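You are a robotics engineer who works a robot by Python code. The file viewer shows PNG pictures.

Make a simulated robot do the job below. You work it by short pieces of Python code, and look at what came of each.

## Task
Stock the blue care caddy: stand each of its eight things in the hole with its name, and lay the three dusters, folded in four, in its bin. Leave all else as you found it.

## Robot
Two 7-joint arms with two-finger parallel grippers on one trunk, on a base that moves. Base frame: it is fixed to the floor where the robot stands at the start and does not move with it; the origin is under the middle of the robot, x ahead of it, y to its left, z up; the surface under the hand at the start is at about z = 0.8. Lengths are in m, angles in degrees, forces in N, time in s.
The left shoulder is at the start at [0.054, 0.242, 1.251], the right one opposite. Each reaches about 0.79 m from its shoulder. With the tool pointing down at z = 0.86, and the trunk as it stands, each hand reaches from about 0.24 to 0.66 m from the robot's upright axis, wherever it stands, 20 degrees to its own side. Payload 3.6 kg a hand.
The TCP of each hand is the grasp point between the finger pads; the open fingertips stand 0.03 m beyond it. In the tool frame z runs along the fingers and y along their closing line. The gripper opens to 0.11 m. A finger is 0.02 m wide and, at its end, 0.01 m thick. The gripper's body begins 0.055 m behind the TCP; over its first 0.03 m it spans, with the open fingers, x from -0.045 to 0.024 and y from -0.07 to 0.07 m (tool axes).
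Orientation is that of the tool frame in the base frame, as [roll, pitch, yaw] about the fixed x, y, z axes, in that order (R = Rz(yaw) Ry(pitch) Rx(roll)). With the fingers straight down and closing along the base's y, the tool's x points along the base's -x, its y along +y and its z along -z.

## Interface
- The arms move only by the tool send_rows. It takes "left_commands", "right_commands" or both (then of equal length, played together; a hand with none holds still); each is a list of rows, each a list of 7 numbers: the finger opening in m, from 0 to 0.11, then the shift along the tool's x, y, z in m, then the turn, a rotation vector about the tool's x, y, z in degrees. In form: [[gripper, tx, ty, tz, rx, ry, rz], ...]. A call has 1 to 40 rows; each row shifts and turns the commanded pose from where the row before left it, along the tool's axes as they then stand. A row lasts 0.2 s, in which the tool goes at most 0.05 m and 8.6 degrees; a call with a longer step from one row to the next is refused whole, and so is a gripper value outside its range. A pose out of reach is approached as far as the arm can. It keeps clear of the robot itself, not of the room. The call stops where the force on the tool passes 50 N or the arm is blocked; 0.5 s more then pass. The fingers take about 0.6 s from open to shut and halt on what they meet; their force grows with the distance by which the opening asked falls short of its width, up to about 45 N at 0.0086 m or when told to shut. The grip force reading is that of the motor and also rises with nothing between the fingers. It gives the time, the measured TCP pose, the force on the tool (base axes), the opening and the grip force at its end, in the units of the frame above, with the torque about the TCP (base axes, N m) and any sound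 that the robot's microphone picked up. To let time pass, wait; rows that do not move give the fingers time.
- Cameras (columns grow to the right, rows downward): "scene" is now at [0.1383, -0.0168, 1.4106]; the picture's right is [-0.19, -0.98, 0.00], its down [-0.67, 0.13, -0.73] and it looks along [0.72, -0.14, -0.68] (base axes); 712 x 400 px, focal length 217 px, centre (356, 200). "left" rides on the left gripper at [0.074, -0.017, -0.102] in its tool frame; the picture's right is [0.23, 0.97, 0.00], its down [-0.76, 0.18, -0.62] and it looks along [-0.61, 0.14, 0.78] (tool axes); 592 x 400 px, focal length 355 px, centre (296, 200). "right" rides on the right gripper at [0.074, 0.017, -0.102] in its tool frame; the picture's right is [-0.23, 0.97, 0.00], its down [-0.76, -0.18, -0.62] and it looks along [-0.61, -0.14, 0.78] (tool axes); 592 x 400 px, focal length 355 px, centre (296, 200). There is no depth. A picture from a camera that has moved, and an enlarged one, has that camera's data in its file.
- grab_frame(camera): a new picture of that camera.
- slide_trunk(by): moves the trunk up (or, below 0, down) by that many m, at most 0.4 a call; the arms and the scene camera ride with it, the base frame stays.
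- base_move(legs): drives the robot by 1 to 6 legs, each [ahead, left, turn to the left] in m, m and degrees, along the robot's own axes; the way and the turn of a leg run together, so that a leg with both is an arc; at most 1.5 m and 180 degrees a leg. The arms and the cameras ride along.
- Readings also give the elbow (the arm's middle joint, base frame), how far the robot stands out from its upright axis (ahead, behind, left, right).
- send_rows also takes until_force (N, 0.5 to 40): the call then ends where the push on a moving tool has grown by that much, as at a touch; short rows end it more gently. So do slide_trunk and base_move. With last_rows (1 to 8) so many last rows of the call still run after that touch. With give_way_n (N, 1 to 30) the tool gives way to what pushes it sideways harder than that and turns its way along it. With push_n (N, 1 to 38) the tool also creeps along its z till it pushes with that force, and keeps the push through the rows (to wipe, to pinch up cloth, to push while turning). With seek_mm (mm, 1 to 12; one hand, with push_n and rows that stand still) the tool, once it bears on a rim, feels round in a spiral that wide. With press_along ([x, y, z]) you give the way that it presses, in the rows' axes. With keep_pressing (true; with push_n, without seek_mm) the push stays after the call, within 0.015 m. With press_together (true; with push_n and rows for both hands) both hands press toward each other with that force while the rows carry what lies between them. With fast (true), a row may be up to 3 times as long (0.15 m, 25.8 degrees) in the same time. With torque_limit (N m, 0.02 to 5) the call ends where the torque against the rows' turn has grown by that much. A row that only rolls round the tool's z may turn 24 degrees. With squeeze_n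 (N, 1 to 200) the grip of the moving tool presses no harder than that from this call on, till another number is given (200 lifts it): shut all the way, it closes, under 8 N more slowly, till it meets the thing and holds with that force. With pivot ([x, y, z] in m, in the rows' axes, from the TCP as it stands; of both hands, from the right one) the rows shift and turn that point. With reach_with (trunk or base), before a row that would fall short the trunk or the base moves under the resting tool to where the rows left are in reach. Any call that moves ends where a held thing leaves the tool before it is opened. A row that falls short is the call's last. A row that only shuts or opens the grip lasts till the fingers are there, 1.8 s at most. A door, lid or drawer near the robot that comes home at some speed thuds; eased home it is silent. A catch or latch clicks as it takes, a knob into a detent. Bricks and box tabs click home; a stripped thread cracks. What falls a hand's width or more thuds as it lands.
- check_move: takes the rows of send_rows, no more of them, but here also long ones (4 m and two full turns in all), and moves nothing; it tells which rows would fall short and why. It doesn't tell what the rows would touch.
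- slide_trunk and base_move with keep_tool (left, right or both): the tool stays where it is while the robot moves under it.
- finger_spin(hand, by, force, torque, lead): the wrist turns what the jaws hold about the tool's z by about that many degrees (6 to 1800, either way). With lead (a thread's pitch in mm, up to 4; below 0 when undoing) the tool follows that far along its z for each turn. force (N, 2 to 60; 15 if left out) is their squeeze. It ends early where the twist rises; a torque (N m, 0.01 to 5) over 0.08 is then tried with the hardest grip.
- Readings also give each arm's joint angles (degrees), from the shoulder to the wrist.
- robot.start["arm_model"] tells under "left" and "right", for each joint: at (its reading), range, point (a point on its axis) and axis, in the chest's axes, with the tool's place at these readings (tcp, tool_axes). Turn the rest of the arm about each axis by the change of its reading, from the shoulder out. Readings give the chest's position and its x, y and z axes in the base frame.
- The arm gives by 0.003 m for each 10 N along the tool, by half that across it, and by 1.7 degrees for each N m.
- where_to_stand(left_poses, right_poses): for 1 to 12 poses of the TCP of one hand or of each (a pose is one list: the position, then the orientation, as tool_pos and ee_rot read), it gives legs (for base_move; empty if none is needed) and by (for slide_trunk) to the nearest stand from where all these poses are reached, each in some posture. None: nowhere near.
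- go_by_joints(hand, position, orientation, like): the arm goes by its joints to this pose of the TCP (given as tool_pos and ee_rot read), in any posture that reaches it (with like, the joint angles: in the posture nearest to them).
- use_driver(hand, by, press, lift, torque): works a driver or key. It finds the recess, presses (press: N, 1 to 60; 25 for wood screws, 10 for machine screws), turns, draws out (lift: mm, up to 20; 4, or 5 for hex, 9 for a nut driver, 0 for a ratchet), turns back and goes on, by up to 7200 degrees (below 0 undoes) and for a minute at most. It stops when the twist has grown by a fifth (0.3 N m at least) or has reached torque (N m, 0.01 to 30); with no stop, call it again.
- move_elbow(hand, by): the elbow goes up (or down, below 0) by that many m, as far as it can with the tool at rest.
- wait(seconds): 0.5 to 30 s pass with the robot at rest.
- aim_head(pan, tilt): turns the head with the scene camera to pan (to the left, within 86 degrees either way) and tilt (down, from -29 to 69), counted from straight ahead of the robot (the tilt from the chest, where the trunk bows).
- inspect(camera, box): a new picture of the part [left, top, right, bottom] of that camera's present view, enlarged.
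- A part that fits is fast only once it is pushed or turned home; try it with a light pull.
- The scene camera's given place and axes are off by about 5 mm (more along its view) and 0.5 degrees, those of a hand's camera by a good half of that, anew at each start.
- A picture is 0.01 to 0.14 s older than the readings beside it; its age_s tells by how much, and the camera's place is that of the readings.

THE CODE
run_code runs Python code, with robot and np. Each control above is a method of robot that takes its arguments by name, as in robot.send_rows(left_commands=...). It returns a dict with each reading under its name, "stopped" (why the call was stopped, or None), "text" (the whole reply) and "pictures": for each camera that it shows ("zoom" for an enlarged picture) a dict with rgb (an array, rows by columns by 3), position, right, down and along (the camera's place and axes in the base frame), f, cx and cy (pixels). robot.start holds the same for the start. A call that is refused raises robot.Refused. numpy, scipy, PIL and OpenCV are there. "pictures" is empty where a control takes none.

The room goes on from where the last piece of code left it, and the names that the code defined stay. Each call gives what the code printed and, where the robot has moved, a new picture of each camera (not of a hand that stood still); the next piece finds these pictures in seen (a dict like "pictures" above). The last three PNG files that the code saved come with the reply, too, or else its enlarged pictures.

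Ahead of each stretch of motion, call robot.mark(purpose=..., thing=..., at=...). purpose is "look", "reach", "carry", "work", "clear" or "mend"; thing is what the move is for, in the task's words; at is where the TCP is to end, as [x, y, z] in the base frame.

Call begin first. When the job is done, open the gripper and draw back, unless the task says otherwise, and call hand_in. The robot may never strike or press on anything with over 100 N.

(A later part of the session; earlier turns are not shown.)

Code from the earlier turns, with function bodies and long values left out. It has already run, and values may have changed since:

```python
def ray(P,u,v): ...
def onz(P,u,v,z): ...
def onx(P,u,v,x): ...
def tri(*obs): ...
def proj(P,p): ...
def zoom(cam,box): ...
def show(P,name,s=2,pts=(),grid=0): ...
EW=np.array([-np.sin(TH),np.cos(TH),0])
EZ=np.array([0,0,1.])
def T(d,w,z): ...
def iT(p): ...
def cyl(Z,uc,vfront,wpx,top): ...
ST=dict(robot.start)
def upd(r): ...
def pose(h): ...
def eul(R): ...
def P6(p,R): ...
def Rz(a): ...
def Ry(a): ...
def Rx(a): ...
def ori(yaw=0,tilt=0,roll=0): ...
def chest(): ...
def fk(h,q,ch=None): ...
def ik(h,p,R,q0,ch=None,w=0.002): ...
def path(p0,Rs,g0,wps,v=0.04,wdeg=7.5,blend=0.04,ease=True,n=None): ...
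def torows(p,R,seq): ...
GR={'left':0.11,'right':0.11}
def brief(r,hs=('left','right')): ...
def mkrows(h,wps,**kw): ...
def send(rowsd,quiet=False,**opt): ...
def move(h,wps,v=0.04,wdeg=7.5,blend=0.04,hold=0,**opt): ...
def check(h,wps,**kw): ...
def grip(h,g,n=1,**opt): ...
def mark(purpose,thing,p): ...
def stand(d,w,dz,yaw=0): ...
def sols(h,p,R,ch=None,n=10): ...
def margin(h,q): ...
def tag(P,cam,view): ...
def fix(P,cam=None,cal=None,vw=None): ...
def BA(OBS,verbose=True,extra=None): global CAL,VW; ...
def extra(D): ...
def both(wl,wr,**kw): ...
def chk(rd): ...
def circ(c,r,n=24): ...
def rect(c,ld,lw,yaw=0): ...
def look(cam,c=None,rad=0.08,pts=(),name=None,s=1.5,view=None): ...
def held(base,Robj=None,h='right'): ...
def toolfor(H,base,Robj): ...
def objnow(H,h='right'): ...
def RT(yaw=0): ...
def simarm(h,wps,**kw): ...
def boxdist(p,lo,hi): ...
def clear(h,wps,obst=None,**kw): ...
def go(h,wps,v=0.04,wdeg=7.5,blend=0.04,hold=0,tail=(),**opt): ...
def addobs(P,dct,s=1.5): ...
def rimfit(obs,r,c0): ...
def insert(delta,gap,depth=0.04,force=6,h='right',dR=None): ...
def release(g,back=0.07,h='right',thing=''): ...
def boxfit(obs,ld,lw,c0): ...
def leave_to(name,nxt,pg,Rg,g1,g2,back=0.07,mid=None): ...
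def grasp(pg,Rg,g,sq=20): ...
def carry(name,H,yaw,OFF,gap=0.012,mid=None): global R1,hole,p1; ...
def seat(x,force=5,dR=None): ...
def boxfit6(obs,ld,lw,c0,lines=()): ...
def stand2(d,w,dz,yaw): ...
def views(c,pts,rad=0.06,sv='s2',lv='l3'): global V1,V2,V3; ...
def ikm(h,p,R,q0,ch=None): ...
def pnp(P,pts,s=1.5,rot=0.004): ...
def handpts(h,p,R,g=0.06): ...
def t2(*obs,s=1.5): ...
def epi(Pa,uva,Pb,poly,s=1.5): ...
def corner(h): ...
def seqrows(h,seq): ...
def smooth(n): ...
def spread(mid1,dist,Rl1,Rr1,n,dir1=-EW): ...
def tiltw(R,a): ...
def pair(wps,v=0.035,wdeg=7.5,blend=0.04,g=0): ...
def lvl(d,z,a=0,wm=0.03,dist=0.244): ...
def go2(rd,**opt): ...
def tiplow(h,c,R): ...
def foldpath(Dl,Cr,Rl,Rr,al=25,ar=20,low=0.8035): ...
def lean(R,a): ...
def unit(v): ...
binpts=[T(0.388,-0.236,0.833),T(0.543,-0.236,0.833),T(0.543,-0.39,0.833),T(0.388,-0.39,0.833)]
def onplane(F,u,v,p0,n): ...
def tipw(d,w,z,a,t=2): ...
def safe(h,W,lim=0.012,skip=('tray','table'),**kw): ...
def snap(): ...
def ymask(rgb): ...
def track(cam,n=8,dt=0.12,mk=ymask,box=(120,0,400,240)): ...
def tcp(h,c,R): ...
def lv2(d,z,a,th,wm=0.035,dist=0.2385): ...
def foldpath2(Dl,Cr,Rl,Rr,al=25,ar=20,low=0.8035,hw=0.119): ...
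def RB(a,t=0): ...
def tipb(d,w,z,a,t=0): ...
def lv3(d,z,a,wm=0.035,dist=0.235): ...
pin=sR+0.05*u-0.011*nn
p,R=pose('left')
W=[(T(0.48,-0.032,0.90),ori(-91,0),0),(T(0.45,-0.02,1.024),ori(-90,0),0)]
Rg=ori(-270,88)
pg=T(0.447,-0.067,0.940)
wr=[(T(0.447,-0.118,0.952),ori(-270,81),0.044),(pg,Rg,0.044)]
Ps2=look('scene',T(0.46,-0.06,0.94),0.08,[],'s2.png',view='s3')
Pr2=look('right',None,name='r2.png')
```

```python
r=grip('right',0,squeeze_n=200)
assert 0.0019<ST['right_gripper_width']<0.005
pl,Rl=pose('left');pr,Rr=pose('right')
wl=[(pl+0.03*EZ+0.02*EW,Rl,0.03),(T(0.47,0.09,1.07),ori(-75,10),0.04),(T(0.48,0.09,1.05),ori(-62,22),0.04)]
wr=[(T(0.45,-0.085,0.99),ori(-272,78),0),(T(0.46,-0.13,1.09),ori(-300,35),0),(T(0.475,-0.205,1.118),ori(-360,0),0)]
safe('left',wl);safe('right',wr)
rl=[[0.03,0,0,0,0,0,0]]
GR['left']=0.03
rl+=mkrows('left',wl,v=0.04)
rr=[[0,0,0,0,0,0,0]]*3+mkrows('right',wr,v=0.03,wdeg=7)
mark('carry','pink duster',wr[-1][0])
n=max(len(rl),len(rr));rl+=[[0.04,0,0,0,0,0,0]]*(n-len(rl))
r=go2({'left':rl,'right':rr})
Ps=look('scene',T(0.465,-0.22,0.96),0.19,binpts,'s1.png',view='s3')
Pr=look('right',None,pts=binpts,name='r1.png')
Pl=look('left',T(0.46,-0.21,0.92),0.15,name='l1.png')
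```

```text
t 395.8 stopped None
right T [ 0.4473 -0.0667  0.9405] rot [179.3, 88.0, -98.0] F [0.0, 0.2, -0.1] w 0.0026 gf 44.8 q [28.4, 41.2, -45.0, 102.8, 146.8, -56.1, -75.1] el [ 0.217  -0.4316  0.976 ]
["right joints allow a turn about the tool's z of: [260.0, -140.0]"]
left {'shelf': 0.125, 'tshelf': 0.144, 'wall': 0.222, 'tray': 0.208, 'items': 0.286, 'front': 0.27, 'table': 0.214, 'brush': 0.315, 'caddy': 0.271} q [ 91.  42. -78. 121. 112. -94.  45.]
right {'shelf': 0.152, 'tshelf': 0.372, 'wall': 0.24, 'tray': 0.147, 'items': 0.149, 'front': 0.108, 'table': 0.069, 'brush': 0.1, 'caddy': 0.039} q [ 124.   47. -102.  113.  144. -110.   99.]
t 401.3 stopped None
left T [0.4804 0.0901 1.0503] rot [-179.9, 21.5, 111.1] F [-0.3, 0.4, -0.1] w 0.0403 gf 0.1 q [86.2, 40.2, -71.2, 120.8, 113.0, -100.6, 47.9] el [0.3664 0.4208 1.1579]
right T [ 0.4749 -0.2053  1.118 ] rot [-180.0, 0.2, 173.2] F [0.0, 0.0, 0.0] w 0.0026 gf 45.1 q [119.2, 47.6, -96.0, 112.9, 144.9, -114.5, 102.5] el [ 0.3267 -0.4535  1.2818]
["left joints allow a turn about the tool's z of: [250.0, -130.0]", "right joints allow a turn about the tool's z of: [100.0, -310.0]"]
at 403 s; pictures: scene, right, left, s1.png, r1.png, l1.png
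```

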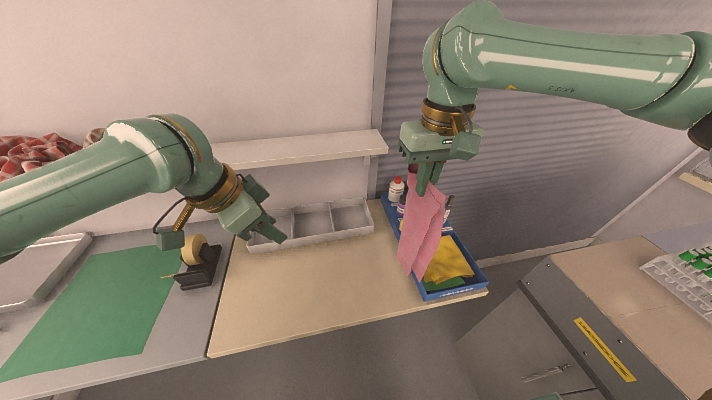

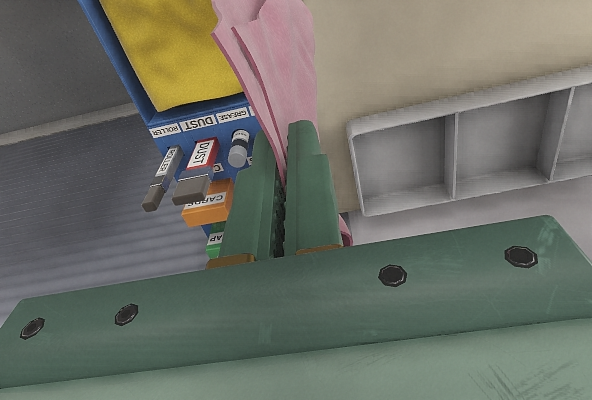

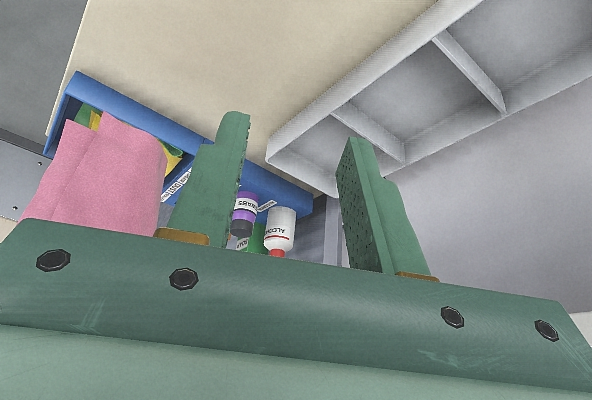

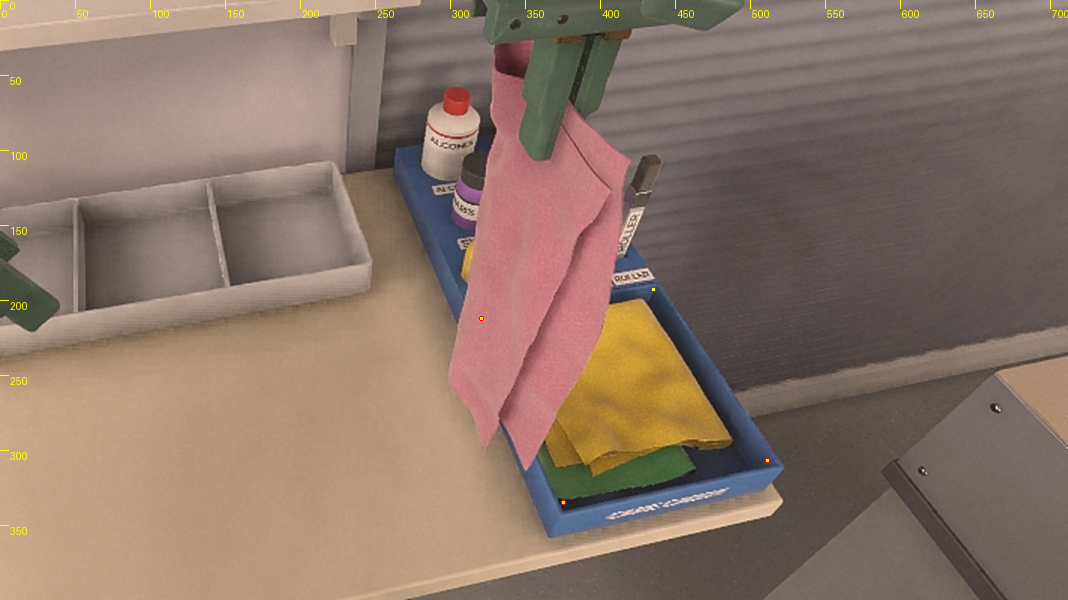

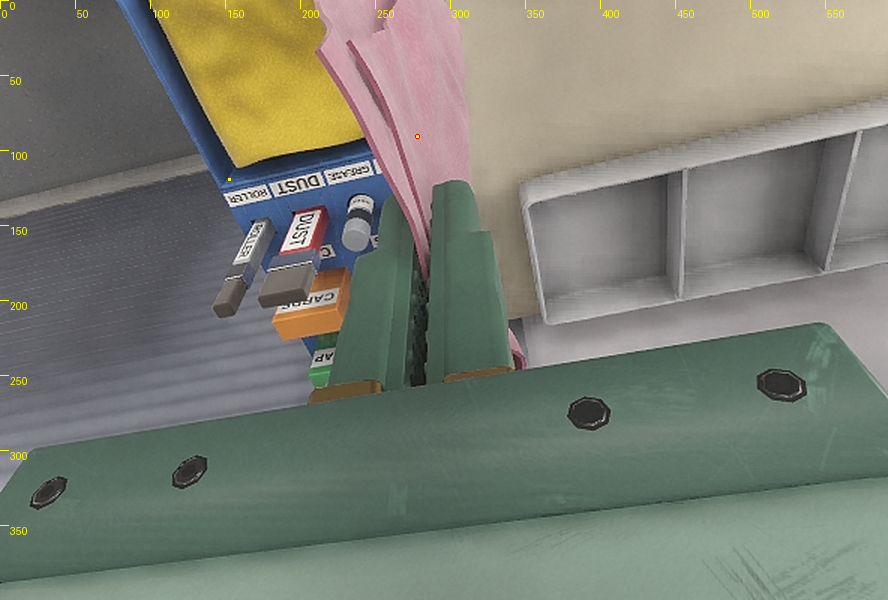

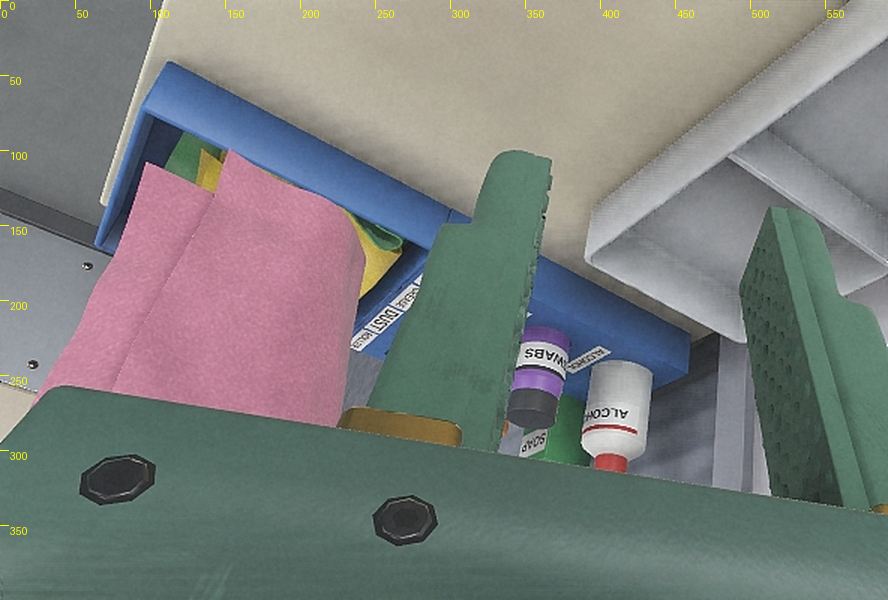

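```python
Ps2=look('scene',T(0.46,-0.205,0.88),0.09,[],'s2.png',view='s3')
Pl2=look('left',T(0.46,-0.205,0.88),0.09,[],'l2.png')
p,R=pose('right')
Ps3=look('scene',p,0.08,[],'s3.png',view='s3')
```

```text
at 403 s; pictures: s2.png, l2.png, s3.png
```

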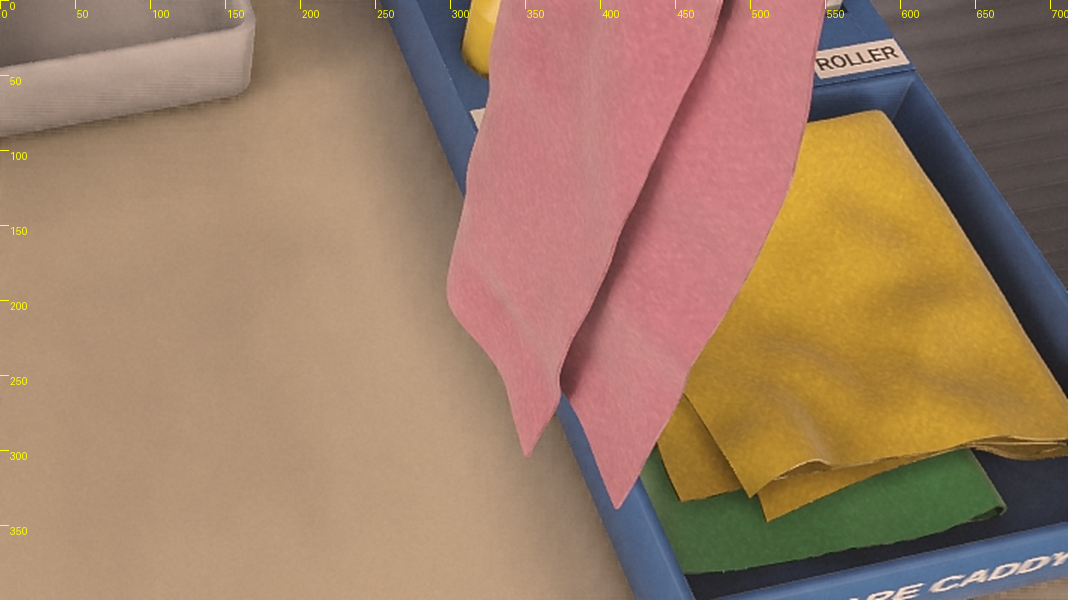

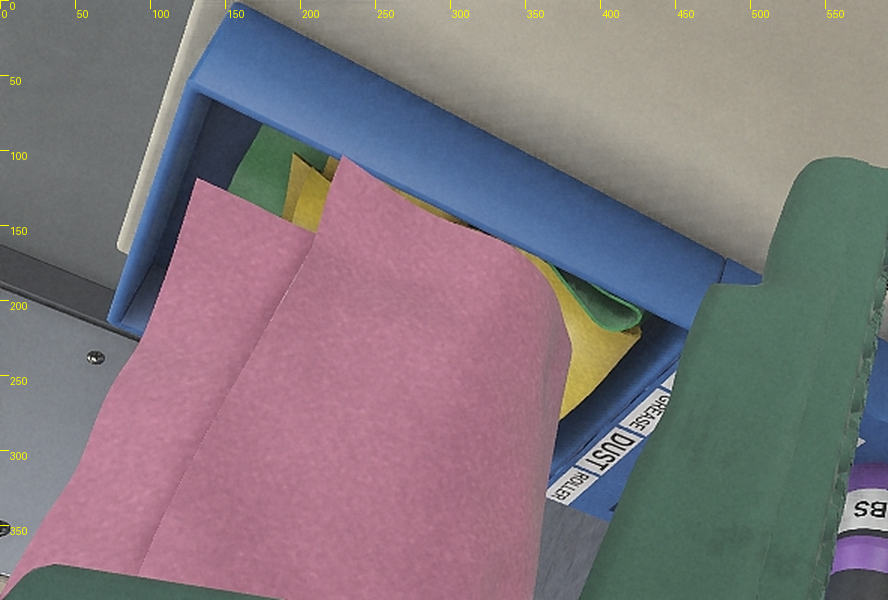

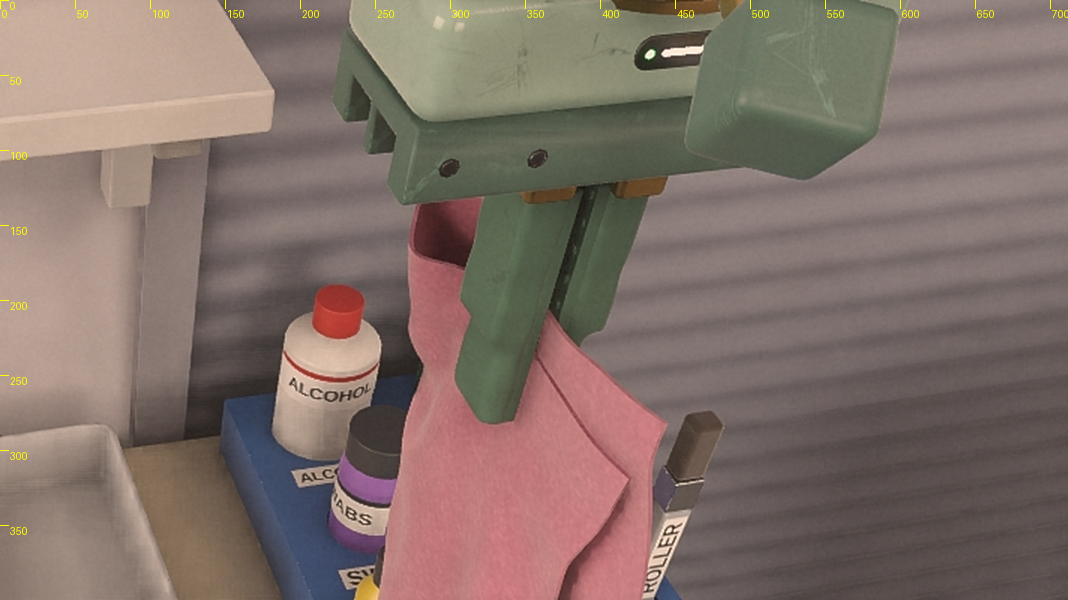

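```python
a=t2((Ps2,617,509),(Pl2,197,178));b=t2((Ps2,527,457),(Pl2,343,156));c=epi(Pl2,(570,345),Ps2,[(447,295),(465,200),(488,100),(500,0)]);c2=t2((Ps2,450,305),(Pl2,510,243))
for nm,x,y in[('yellow far-left',None,None)]: pass
t2((Ps2,681,501),(Pl2,330,158));t2((Ps2,767,521),(Pl2,294,153))
Fs3=fix(Ps3)
for uv in[(666,425),(628,480)]:
    x=onplane(Fs3,uv[0]/1.5,uv[1]/1.5,p-0.008*EW,R[:,1]);print(uv,iT(x))
```

```text
[ 0.3927 -0.2026  0.8797] [0.0012, 0.0012]
[ 0.421  -0.191   0.8597] [0.0011, 0.0011]
[ 0.4966 -0.196   0.8816] 0.0002 [465. 200.]
[ 0.4692 -0.1835  0.8666] [0.0013, 0.0013]
[ 0.4174 -0.2466  0.8219] [0.0008, 0.0008]
[ 0.4093 -0.2748  0.8085] [0.0014, 0.0014]
(666, 425) [ 0.4208 -0.2134  1.1199]
(628, 480) [ 0.4263 -0.2134  1.0959]
at 403 s; pictures: none, as the robot has not moved
```

```python
W=[(T(0.483,-0.248,1.110),RB(0),0),(T(0.483,-0.262,1.078),RB(2),0),(T(0.483,-0.304,1.054),RB(7),0),(T(0.480,-0.358,1.003),RB(12),0),(T(0.476,-0.388,0.953),RB(12),0)]
safe('right',W,v=0.018)
mark('carry','pink duster',W[-1][0])
r=go('right',W,v=0.018,wdeg=4,blend=0.02)
Ps=look('scene',T(0.465,-0.31,0.85),0.15,binpts,'s1.png',view='s3')
Pr=look('right',None,pts=binpts,name='r1.png')
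Pl=look('left',T(0.465,-0.31,0.83),0.11,name='l1.png')
```

```text
right {'shelf': 0.144, 'tshelf': 0.448, 'wall': 0.233, 'tray': 0.241, 'items': 0.144, 'front': 0.097, 'table': 0.121, 'brush': 0.092, 'caddy': 0.084} q [ 96.  76. -99. 104. 124. -88.  52.]
t 407.5 stopped None
right T [ 0.4756 -0.3876  0.9535] rot [168.3, 0.1, 172.9] F [0.0, 0.1, 0.2] w 0.0026 gf 45.1 q [90.3, 76.2, -92.1, 104.9, 123.1, -90.4, 53.6] el [ 0.2112 -0.5384  1.1849]
["right joints allow a turn about the tool's z of: [120.0, -230.0]"]
at 408 s; pictures: scene, right, s1.png, r1.png, l1.png
```

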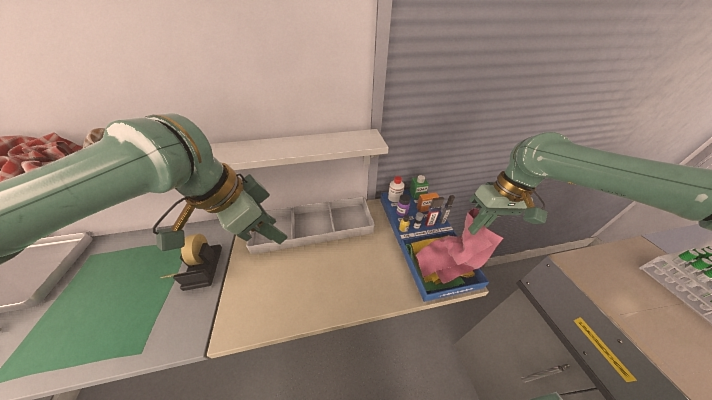

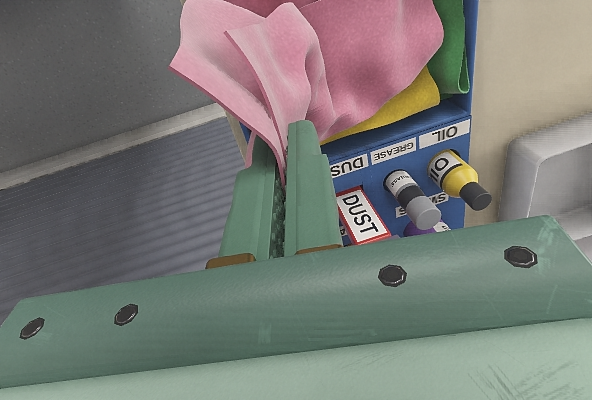

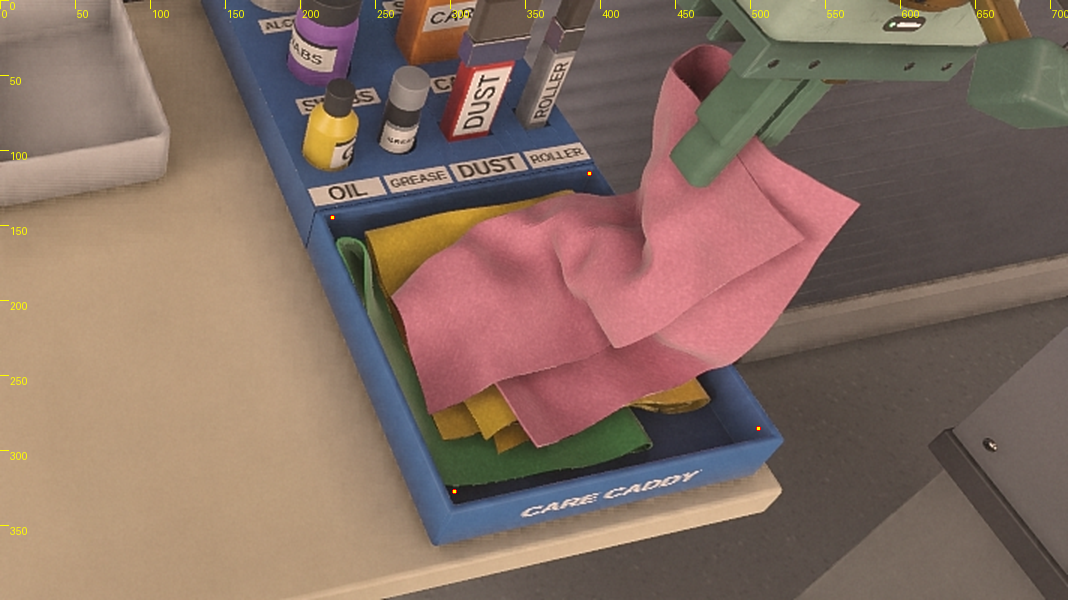

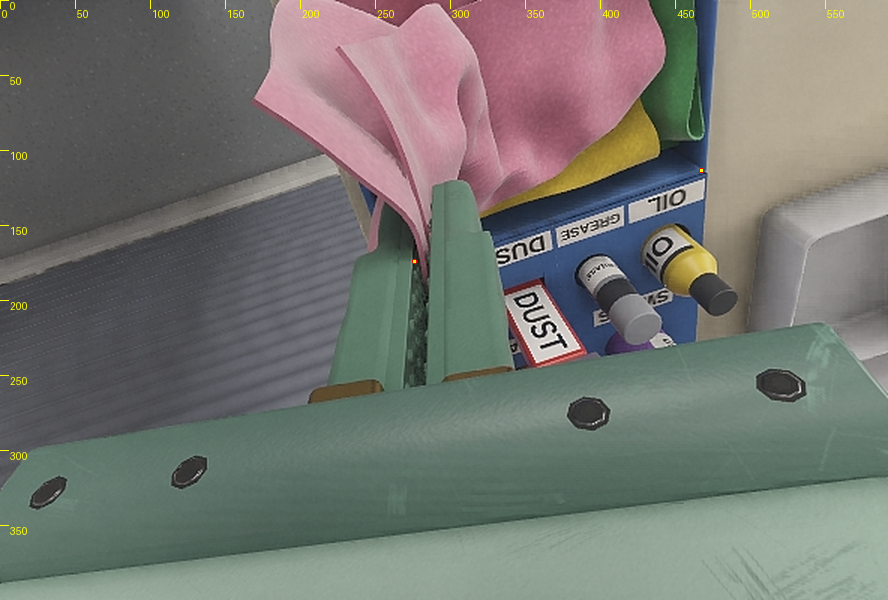

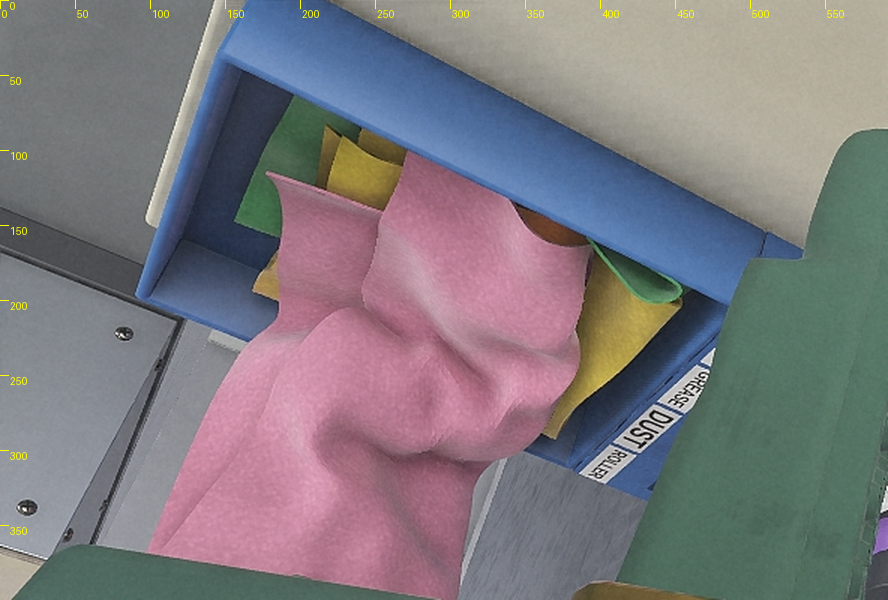

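```python
t2((Ps,539,446),(Pl,267,172));t2((Ps,392,295),(Pl,590,246));t2((Ps,616,347),(Pl,330,310))
W=[tipb(0.476,-0.372,0.945,2),tipb(0.476,-0.328,0.925,-12),tipb(0.476,-0.297,0.880,-22),tipb(0.476,-0.285,0.846,-26)]
safe('right',W,v=0.02,skip=('caddy','table'))
mark('work','pink duster',W[-1][0])
r=go('right',W,v=0.018,wdeg=6)
Ps=look('scene',T(0.465,-0.31,0.85),0.15,binpts,'s1.png',view='s3')
Pr=look('right',None,pts=binpts,name='r1.png')
Pl=look('left',T(0.465,-0.31,0.83),0.11,name='l1.png')
```

```text
[ 0.4006 -0.2852  0.8288] [0.0015, 0.0015]
[ 0.4963 -0.2536  0.8201] [0.0011, 0.0011]
[ 0.4368 -0.3437  0.8356] [0.0022, 0.0022]
right {'shelf': 0.135, 'tshelf': 0.442, 'wall': 0.239, 'tray': 0.112, 'items': 0.114, 'front': 0.063, 'table': 0.037, 'brush': 0.062, 'caddy': 0.0} q [  92.   41. -113.  108.  105. -111.  108.]
t 410.7 stopped None
right T [ 0.475  -0.2708  0.8739] rot [-154.2, -0.2, 172.8] F [0.5, 0.4, 0.4] w 0.0026 gf 44.4 q [90.0, 41.5, -109.5, 108.2, 105.4, -114.2, 109.3] el [ 0.3588 -0.4285  1.1561]
["right joints allow a turn about the tool's z of: [70.0, -300.0]"]
at 411 s; pictures: scene, right, s1.png, r1.png, l1.png
```

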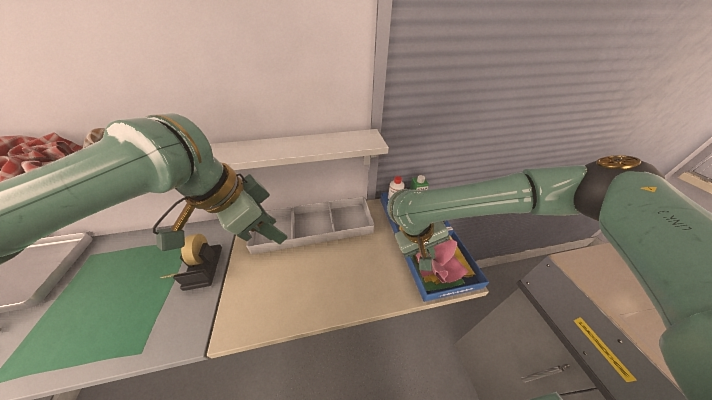

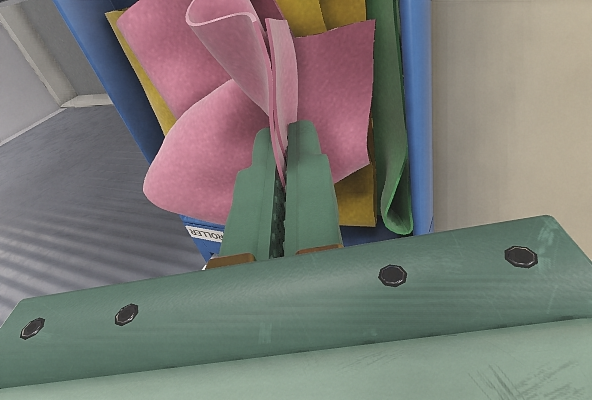

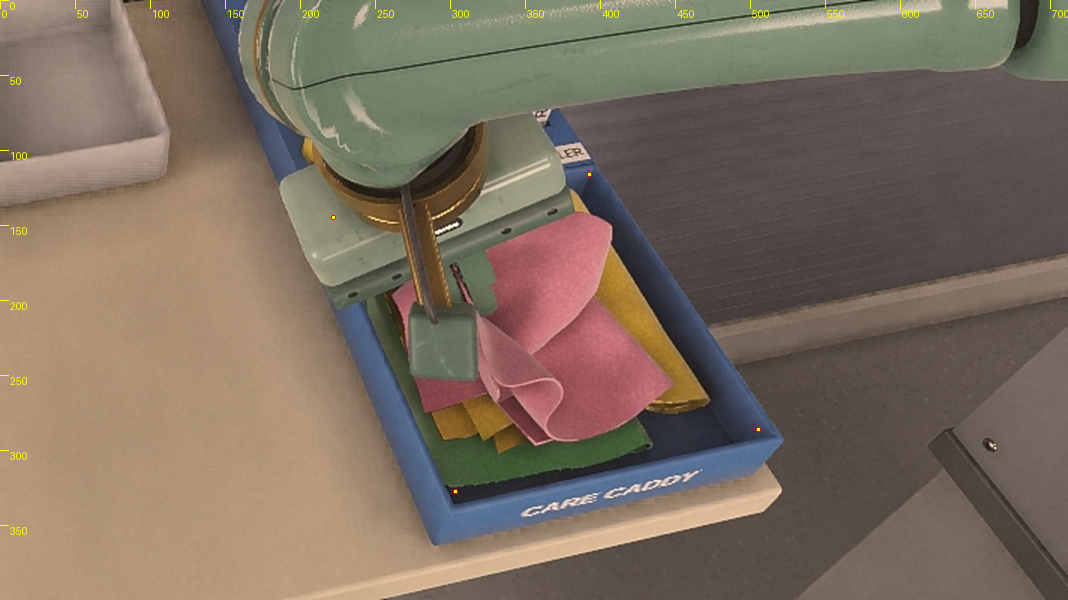

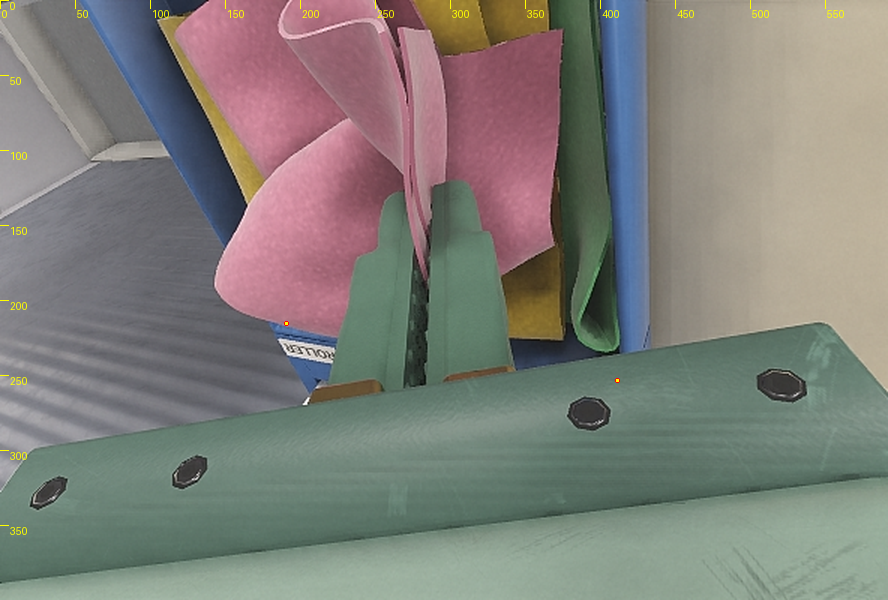

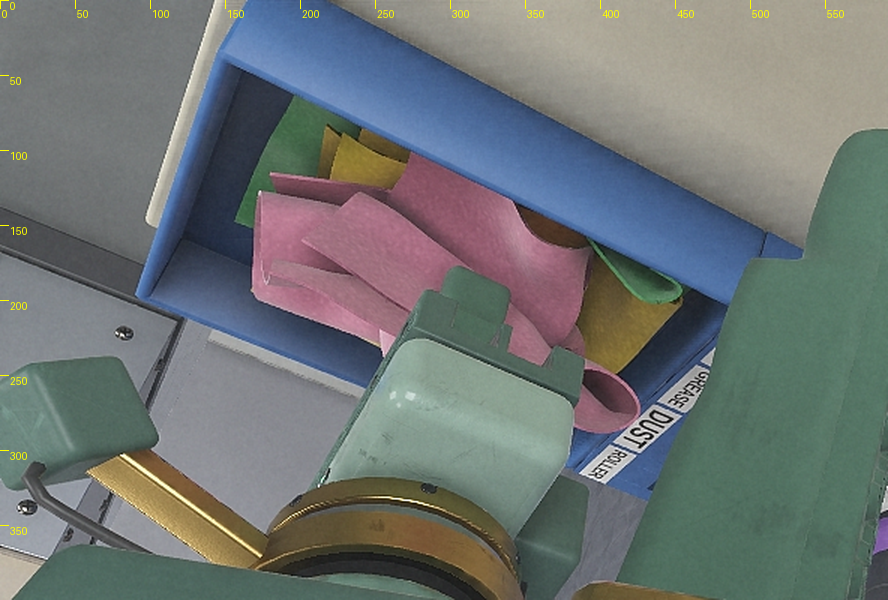

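```python
def tipl(d,w,z,a,g=0): 
    R=RB(a);return (T(d,w,z)-0.03*R[:,2],R,g)
wr=[tipb(0.476,-0.318,0.93,-12),(T(0.476,-0.30,1.05),RB(0),0),(T(0.472,-0.22,1.115),RB(0),0),(T(0.47,0.10,1.105),RB(0),0),(T(0.47,0.165,1.075),RB(0),0)]
wr2=[(T(0.47,0.15,1.045),RB(3),0),(T(0.47,0.09,1.01),RB(15),0),(T(0.47,-0.01,0.92),RB(38),0),(T(0.47,-0.082,0.848),RB(58),0)]
wl=[(T(0.44,0.25,1.04),ori(-30,10),0.03),(T(0.41,0.36,1.02),ori(0,0),0.03)]
clear('right',wr+wr2);clear('left',wl)
print(robot.check_move(right_commands=mkrows('right',wr+wr2,v=0.049,wdeg=8.5)[:40])['text'])
p_,R_,_=wr2[-1]
for nm,q in[('body low',(0.024,0.07,-0.055)),('body low',(-0.045,0.07,-0.055)),('body low',(0.024,-0.07,-0.055)),('body back',(0.024,0.07,-0.085)),('body back',(0.024,-0.07,-0.085)),('tip',(0,0.025,0.03)),('tip',(0,-0.025,0.03))]:print(nm,iT(p_+R_@np.array(q)))
```

```text
27 rows {'shelf': (0.135, 'row', 0, 'pt', 20), 'tshelf': (0.115, 'row', 17, 'pt', 4), 'wall': (0.239, 'row', 0, 'pt', 20), 'tray': (0.103, 'row', 26, 'pt', 0), 'items': (0.117, 'row', 0, 'pt', 2), 'front': (0.071, 'row', 26, 'pt', 20), 'table': (0.013, 'row', 26, 'pt', 16), 'brush': (0.064, 'row', 0, 'pt', 0), 'caddy': (0.021, 'row', 0, 'pt', 17)} ikerr 0.0 minmargin 6 end q [ 52.  46. -76.  98. 124. -45.  30.]
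10 rows {'shelf': (0.127, 'row', 0, 'pt', 4), 'tshelf': (0.107, 'row', 3, 'pt', 4), 'wall': (0.226, 'row', 0, 'pt', 4), 'tray': (0.21, 'row', 0, 'pt', 19), 'items': (0.376, 'row', 0, 'pt', 16), 'front': (0.361, 'row', 0, 'pt', 16), 'table': (0.193, 'row', 9, 'pt', 16), 'brush': (0.423, 'row', 0, 'pt', 16), 'caddy': (0.357, 'row', 0, 'pt', 16)} ikerr 0.0 minmargin 13 end q [ 101.   82.  -91.  127.  128. -111.   82.]
right hand would fall short: row 13, 14, 15 (row 13: the arm would meet the other arm; short by 0.035 m and 0.0 degrees; another posture of the arm reaches the last pose; with reach_with the robot looks for a place from which the rows are in reach)
body low [ 0.446  -0.0915  0.9365]
body low [ 0.515  -0.0915  0.9365]
body low [ 0.446  -0.1657  0.8178]
body back [ 0.446  -0.117   0.9524]
body back [ 0.446  -0.1912  0.8337]
tip [ 0.47   -0.0433  0.8533]
tip [ 0.47   -0.0698  0.8109]
at 411 s; pictures: scene
```

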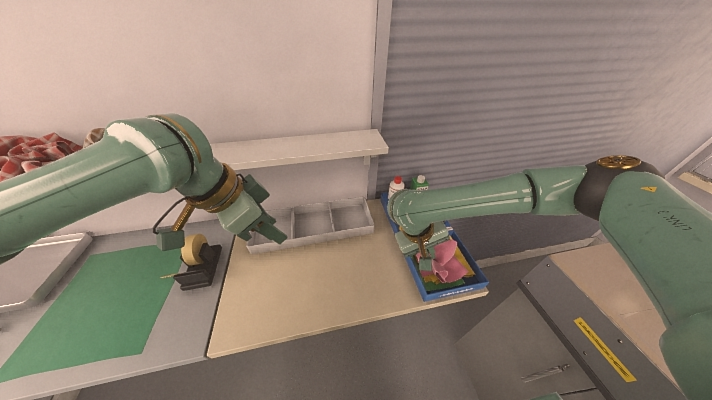

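```python
import inspect as _i
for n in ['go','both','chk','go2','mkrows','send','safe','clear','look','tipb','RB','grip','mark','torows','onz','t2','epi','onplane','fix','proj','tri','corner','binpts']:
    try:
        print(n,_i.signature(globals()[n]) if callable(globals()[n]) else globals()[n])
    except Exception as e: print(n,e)
for h in ['left','right']:
    p,R=pose(h); print(h,iT(p),np.round(R,3).tolist())
print(GR)
from PIL import Image
for c in ['scene','left','right']:
    r=robot.grab_frame(camera=c)
    P=r['pictures'][c]
    Image.fromarray(P['rgb']).resize((P['rgb'].shape[1]*2,P['rgb'].shape[0]*2),Image.LANCZOS).save(f'cur_{c}.png')
```

```text
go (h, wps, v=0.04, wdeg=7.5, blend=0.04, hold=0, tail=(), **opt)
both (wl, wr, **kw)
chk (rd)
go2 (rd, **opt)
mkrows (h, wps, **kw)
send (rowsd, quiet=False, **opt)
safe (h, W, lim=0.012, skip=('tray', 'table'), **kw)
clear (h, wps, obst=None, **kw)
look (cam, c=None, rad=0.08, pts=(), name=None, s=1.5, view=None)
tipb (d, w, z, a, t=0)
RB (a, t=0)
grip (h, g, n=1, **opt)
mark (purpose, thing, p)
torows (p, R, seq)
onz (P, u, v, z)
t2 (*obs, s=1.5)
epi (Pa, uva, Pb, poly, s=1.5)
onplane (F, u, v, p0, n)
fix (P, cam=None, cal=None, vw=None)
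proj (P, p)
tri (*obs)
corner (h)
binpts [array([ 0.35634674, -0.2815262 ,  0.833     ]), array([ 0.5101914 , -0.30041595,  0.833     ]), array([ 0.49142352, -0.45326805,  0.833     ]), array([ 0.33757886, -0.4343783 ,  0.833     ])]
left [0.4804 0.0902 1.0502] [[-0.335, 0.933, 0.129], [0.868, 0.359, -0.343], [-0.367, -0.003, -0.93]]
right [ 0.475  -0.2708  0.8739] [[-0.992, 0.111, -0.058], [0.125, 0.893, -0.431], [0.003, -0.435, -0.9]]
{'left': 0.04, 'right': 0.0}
at 411 s; pictures: cur_scene.png, cur_left.png, cur_right.png
```

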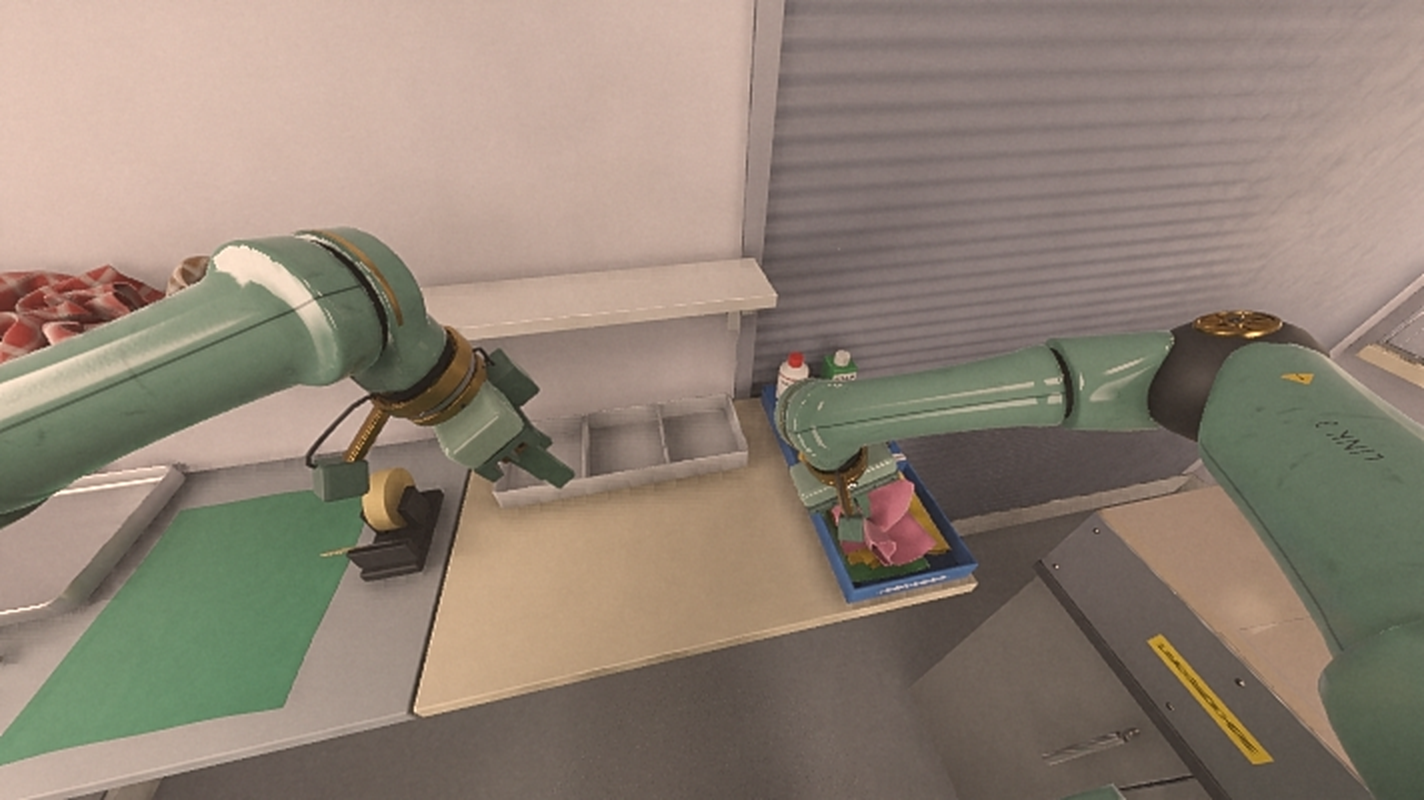

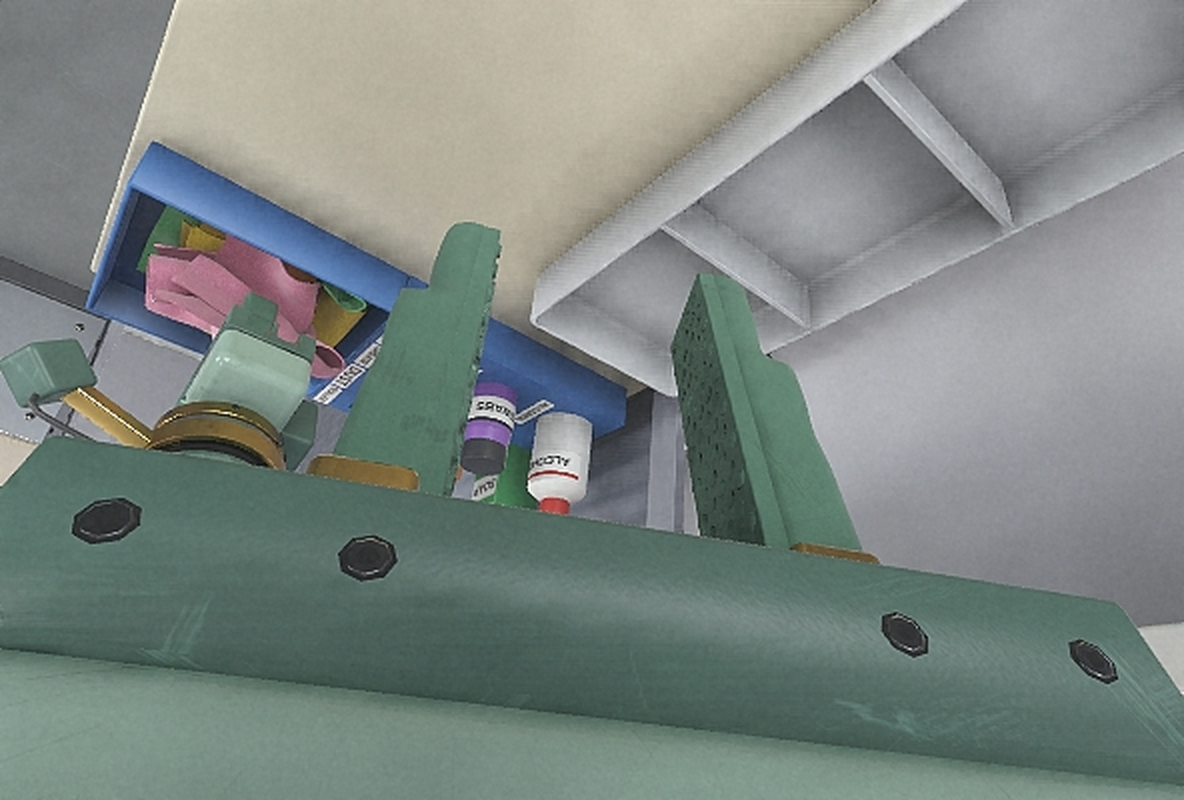

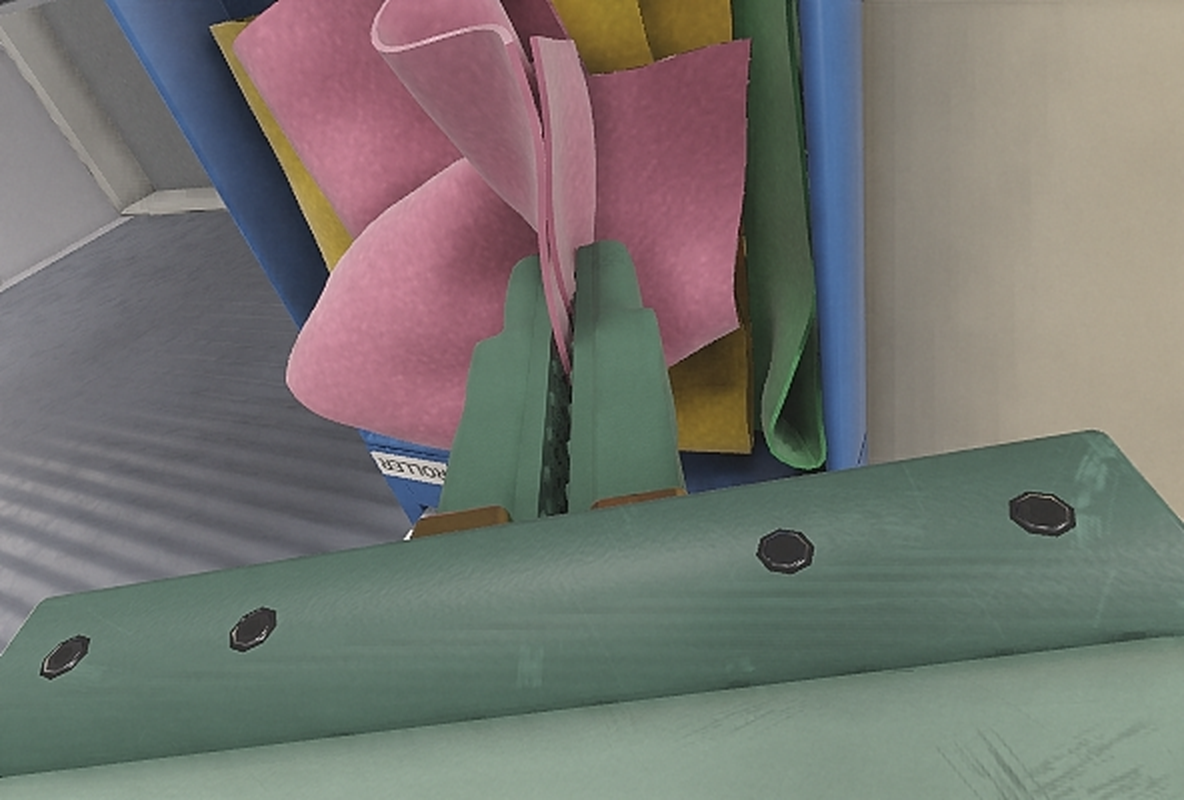

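```python
wr=[tipb(0.476,-0.318,0.93,-12),(T(0.476,-0.30,1.05),RB(0),0),(T(0.472,-0.22,1.115),RB(0),0),(T(0.47,-0.10,1.115),RB(0),0)]
wl=[(T(0.44,0.25,1.04),ori(-30,10),0.03),(T(0.41,0.36,1.02),ori(0,0),0.03)]
rd=both(wl,wr)
print({k:len(v) for k,v in rd.items()})
print(chk(rd))
print(clear('left',wl)); print(clear('right',wr))
```

```text
{'left': 12, 'right': 12}
every row is in reach
None
10 rows {'shelf': (0.127, 'row', 0, 'pt', 4), 'tshelf': (0.107, 'row', 3, 'pt', 4), 'wall': (0.226, 'row', 0, 'pt', 4), 'tray': (0.21, 'row', 0, 'pt', 19), 'items': (0.376, 'row', 0, 'pt', 16), 'front': (0.361, 'row', 0, 'pt', 16), 'table': (0.193, 'row', 9, 'pt', 16), 'brush': (0.423, 'row', 0, 'pt', 16), 'caddy': (0.357, 'row', 0, 'pt', 16)} ikerr 0.0 minmargin 13 end q [ 101.   82.  -91.  127.  128. -111.   82.]
None
12 rows {'shelf': (0.135, 'row', 0, 'pt', 20), 'tshelf': (0.338, 'row', 11, 'pt', 4), 'wall': (0.239, 'row', 0, 'pt', 20), 'tray': (0.127, 'row', 0, 'pt', 4), 'items': (0.117, 'row', 0, 'pt', 2), 'front': (0.07, 'row', 0, 'pt', 4), 'table': (0.057, 'row', 0, 'pt', 17), 'brush': (0.064, 'row', 0, 'pt', 0), 'caddy': (0.02, 'row', 0, 'pt', 17)} ikerr 0.0 minmargin 20 end q [ 119.   30.  -96.  108.  144. -108.  111.]
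None
at 411 s; pictures: scene
```

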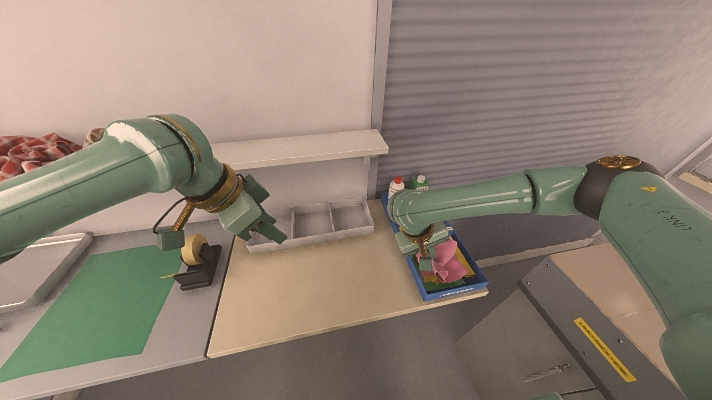

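```python
mark('mend','pink duster',wr[-1][0])
r=go2(rd)
print(r['text'][:900])
look('scene',T(0.47,-0.12,0.97),0.25,name='a',view='s3')
```

```text
t 413.5 stopped None
left T [0.4092 0.3593 1.0185] rot [-179.8, 0.3, 173.2] F [-0.7, 0.3, -0.4] w 0.0294 gf 0.0 q [91.1, 82.0, -80.9, 127.7, 127.5, -112.6, 82.9] el [0.1868 0.5467 1.1959]
right T [ 0.4704 -0.1002  1.1146] rot [-180.0, 0.1, 173.2] F [0.3, -0.2, -0.3] w 0.0026 gf 45.0 q [118.6, 30.2, -95.4, 108.2, 143.5, -108.6, 111.4] el [ 0.3764 -0.3748  1.2989]
["left joints allow a turn about the tool's z of: [260.0, -90.0]", "right joints allow a turn about the tool's z of: [100.0, -320.0]"]
clock: 413.5
left_tool_pos: [0.4499, 0.3068, 1.0185]
left_ee_rot: [-179.8, 0.3, 173.2]
left_wrist_force: [-0.7, 0.3, -0.4]
left_ft_torque: [-0.02, -0.09, 0.01]
left_gripper_width: 0.0294
left_grip_force: 0.0
left_joint angles: [91.1, 82.0, -80.9, 127.7, 127.5, -112.6, 82.9]
left_elbow: [0.252, 0.5199, 1.1959]
right_tool_pos: [0.4547, -0.1568, 1.1146]
right_ee_rot: [-180.0, 0.1, 173.2]
right_wrist_force: [0.3, -0.2, -0.3]
right_ft_torque: [-0.03, 0.04, 0.0]
right_gripper_width: 0.0026
right_grip_force: 45.0
right_joint angles: [118.6, 30.2, -95.4, 108.2, 143.5, -108.6, 111.4]
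right_elbow: [0.3279, -0.4179, 1.2989]
left joints allow a turn about the tool's z of: [260.0, -90.0]
right joints allow a turn about the tool's z of: [100.0, -320.0]
trunk travel left (down, up): [-0.316, 0.447]
robot x, y, heading: [0.0436, -0.0068, -7.1]
stands out: [0.48, 0.32, 0.61, 0.43]
chest position: [0.0922
Traceback (most recent call last):
  File "code220", line 4, in <module>
    look('scene',T(0.47,-0.12,0.97),0.25,name='a',view='s3')
    ~~~~^^^^^^^^^^^^^^^^^^^^^^^^^^^^^^^^^^^^^^^^^^^^^^^^^^^^
  File "code20", line 14, in look
    if name:show(fix(P),name,s,pts,grid=50)
            ~~~~^^^^^^^^^^^^^^^^^^^^^^^^^^^
  File "code3", line 32, in show
    im.save(name)
    ~~~~~~~^^^^^^
ValueError: unknown file extension:
at 414 s; pictures: scene, right, left, 985_zoom.png
```

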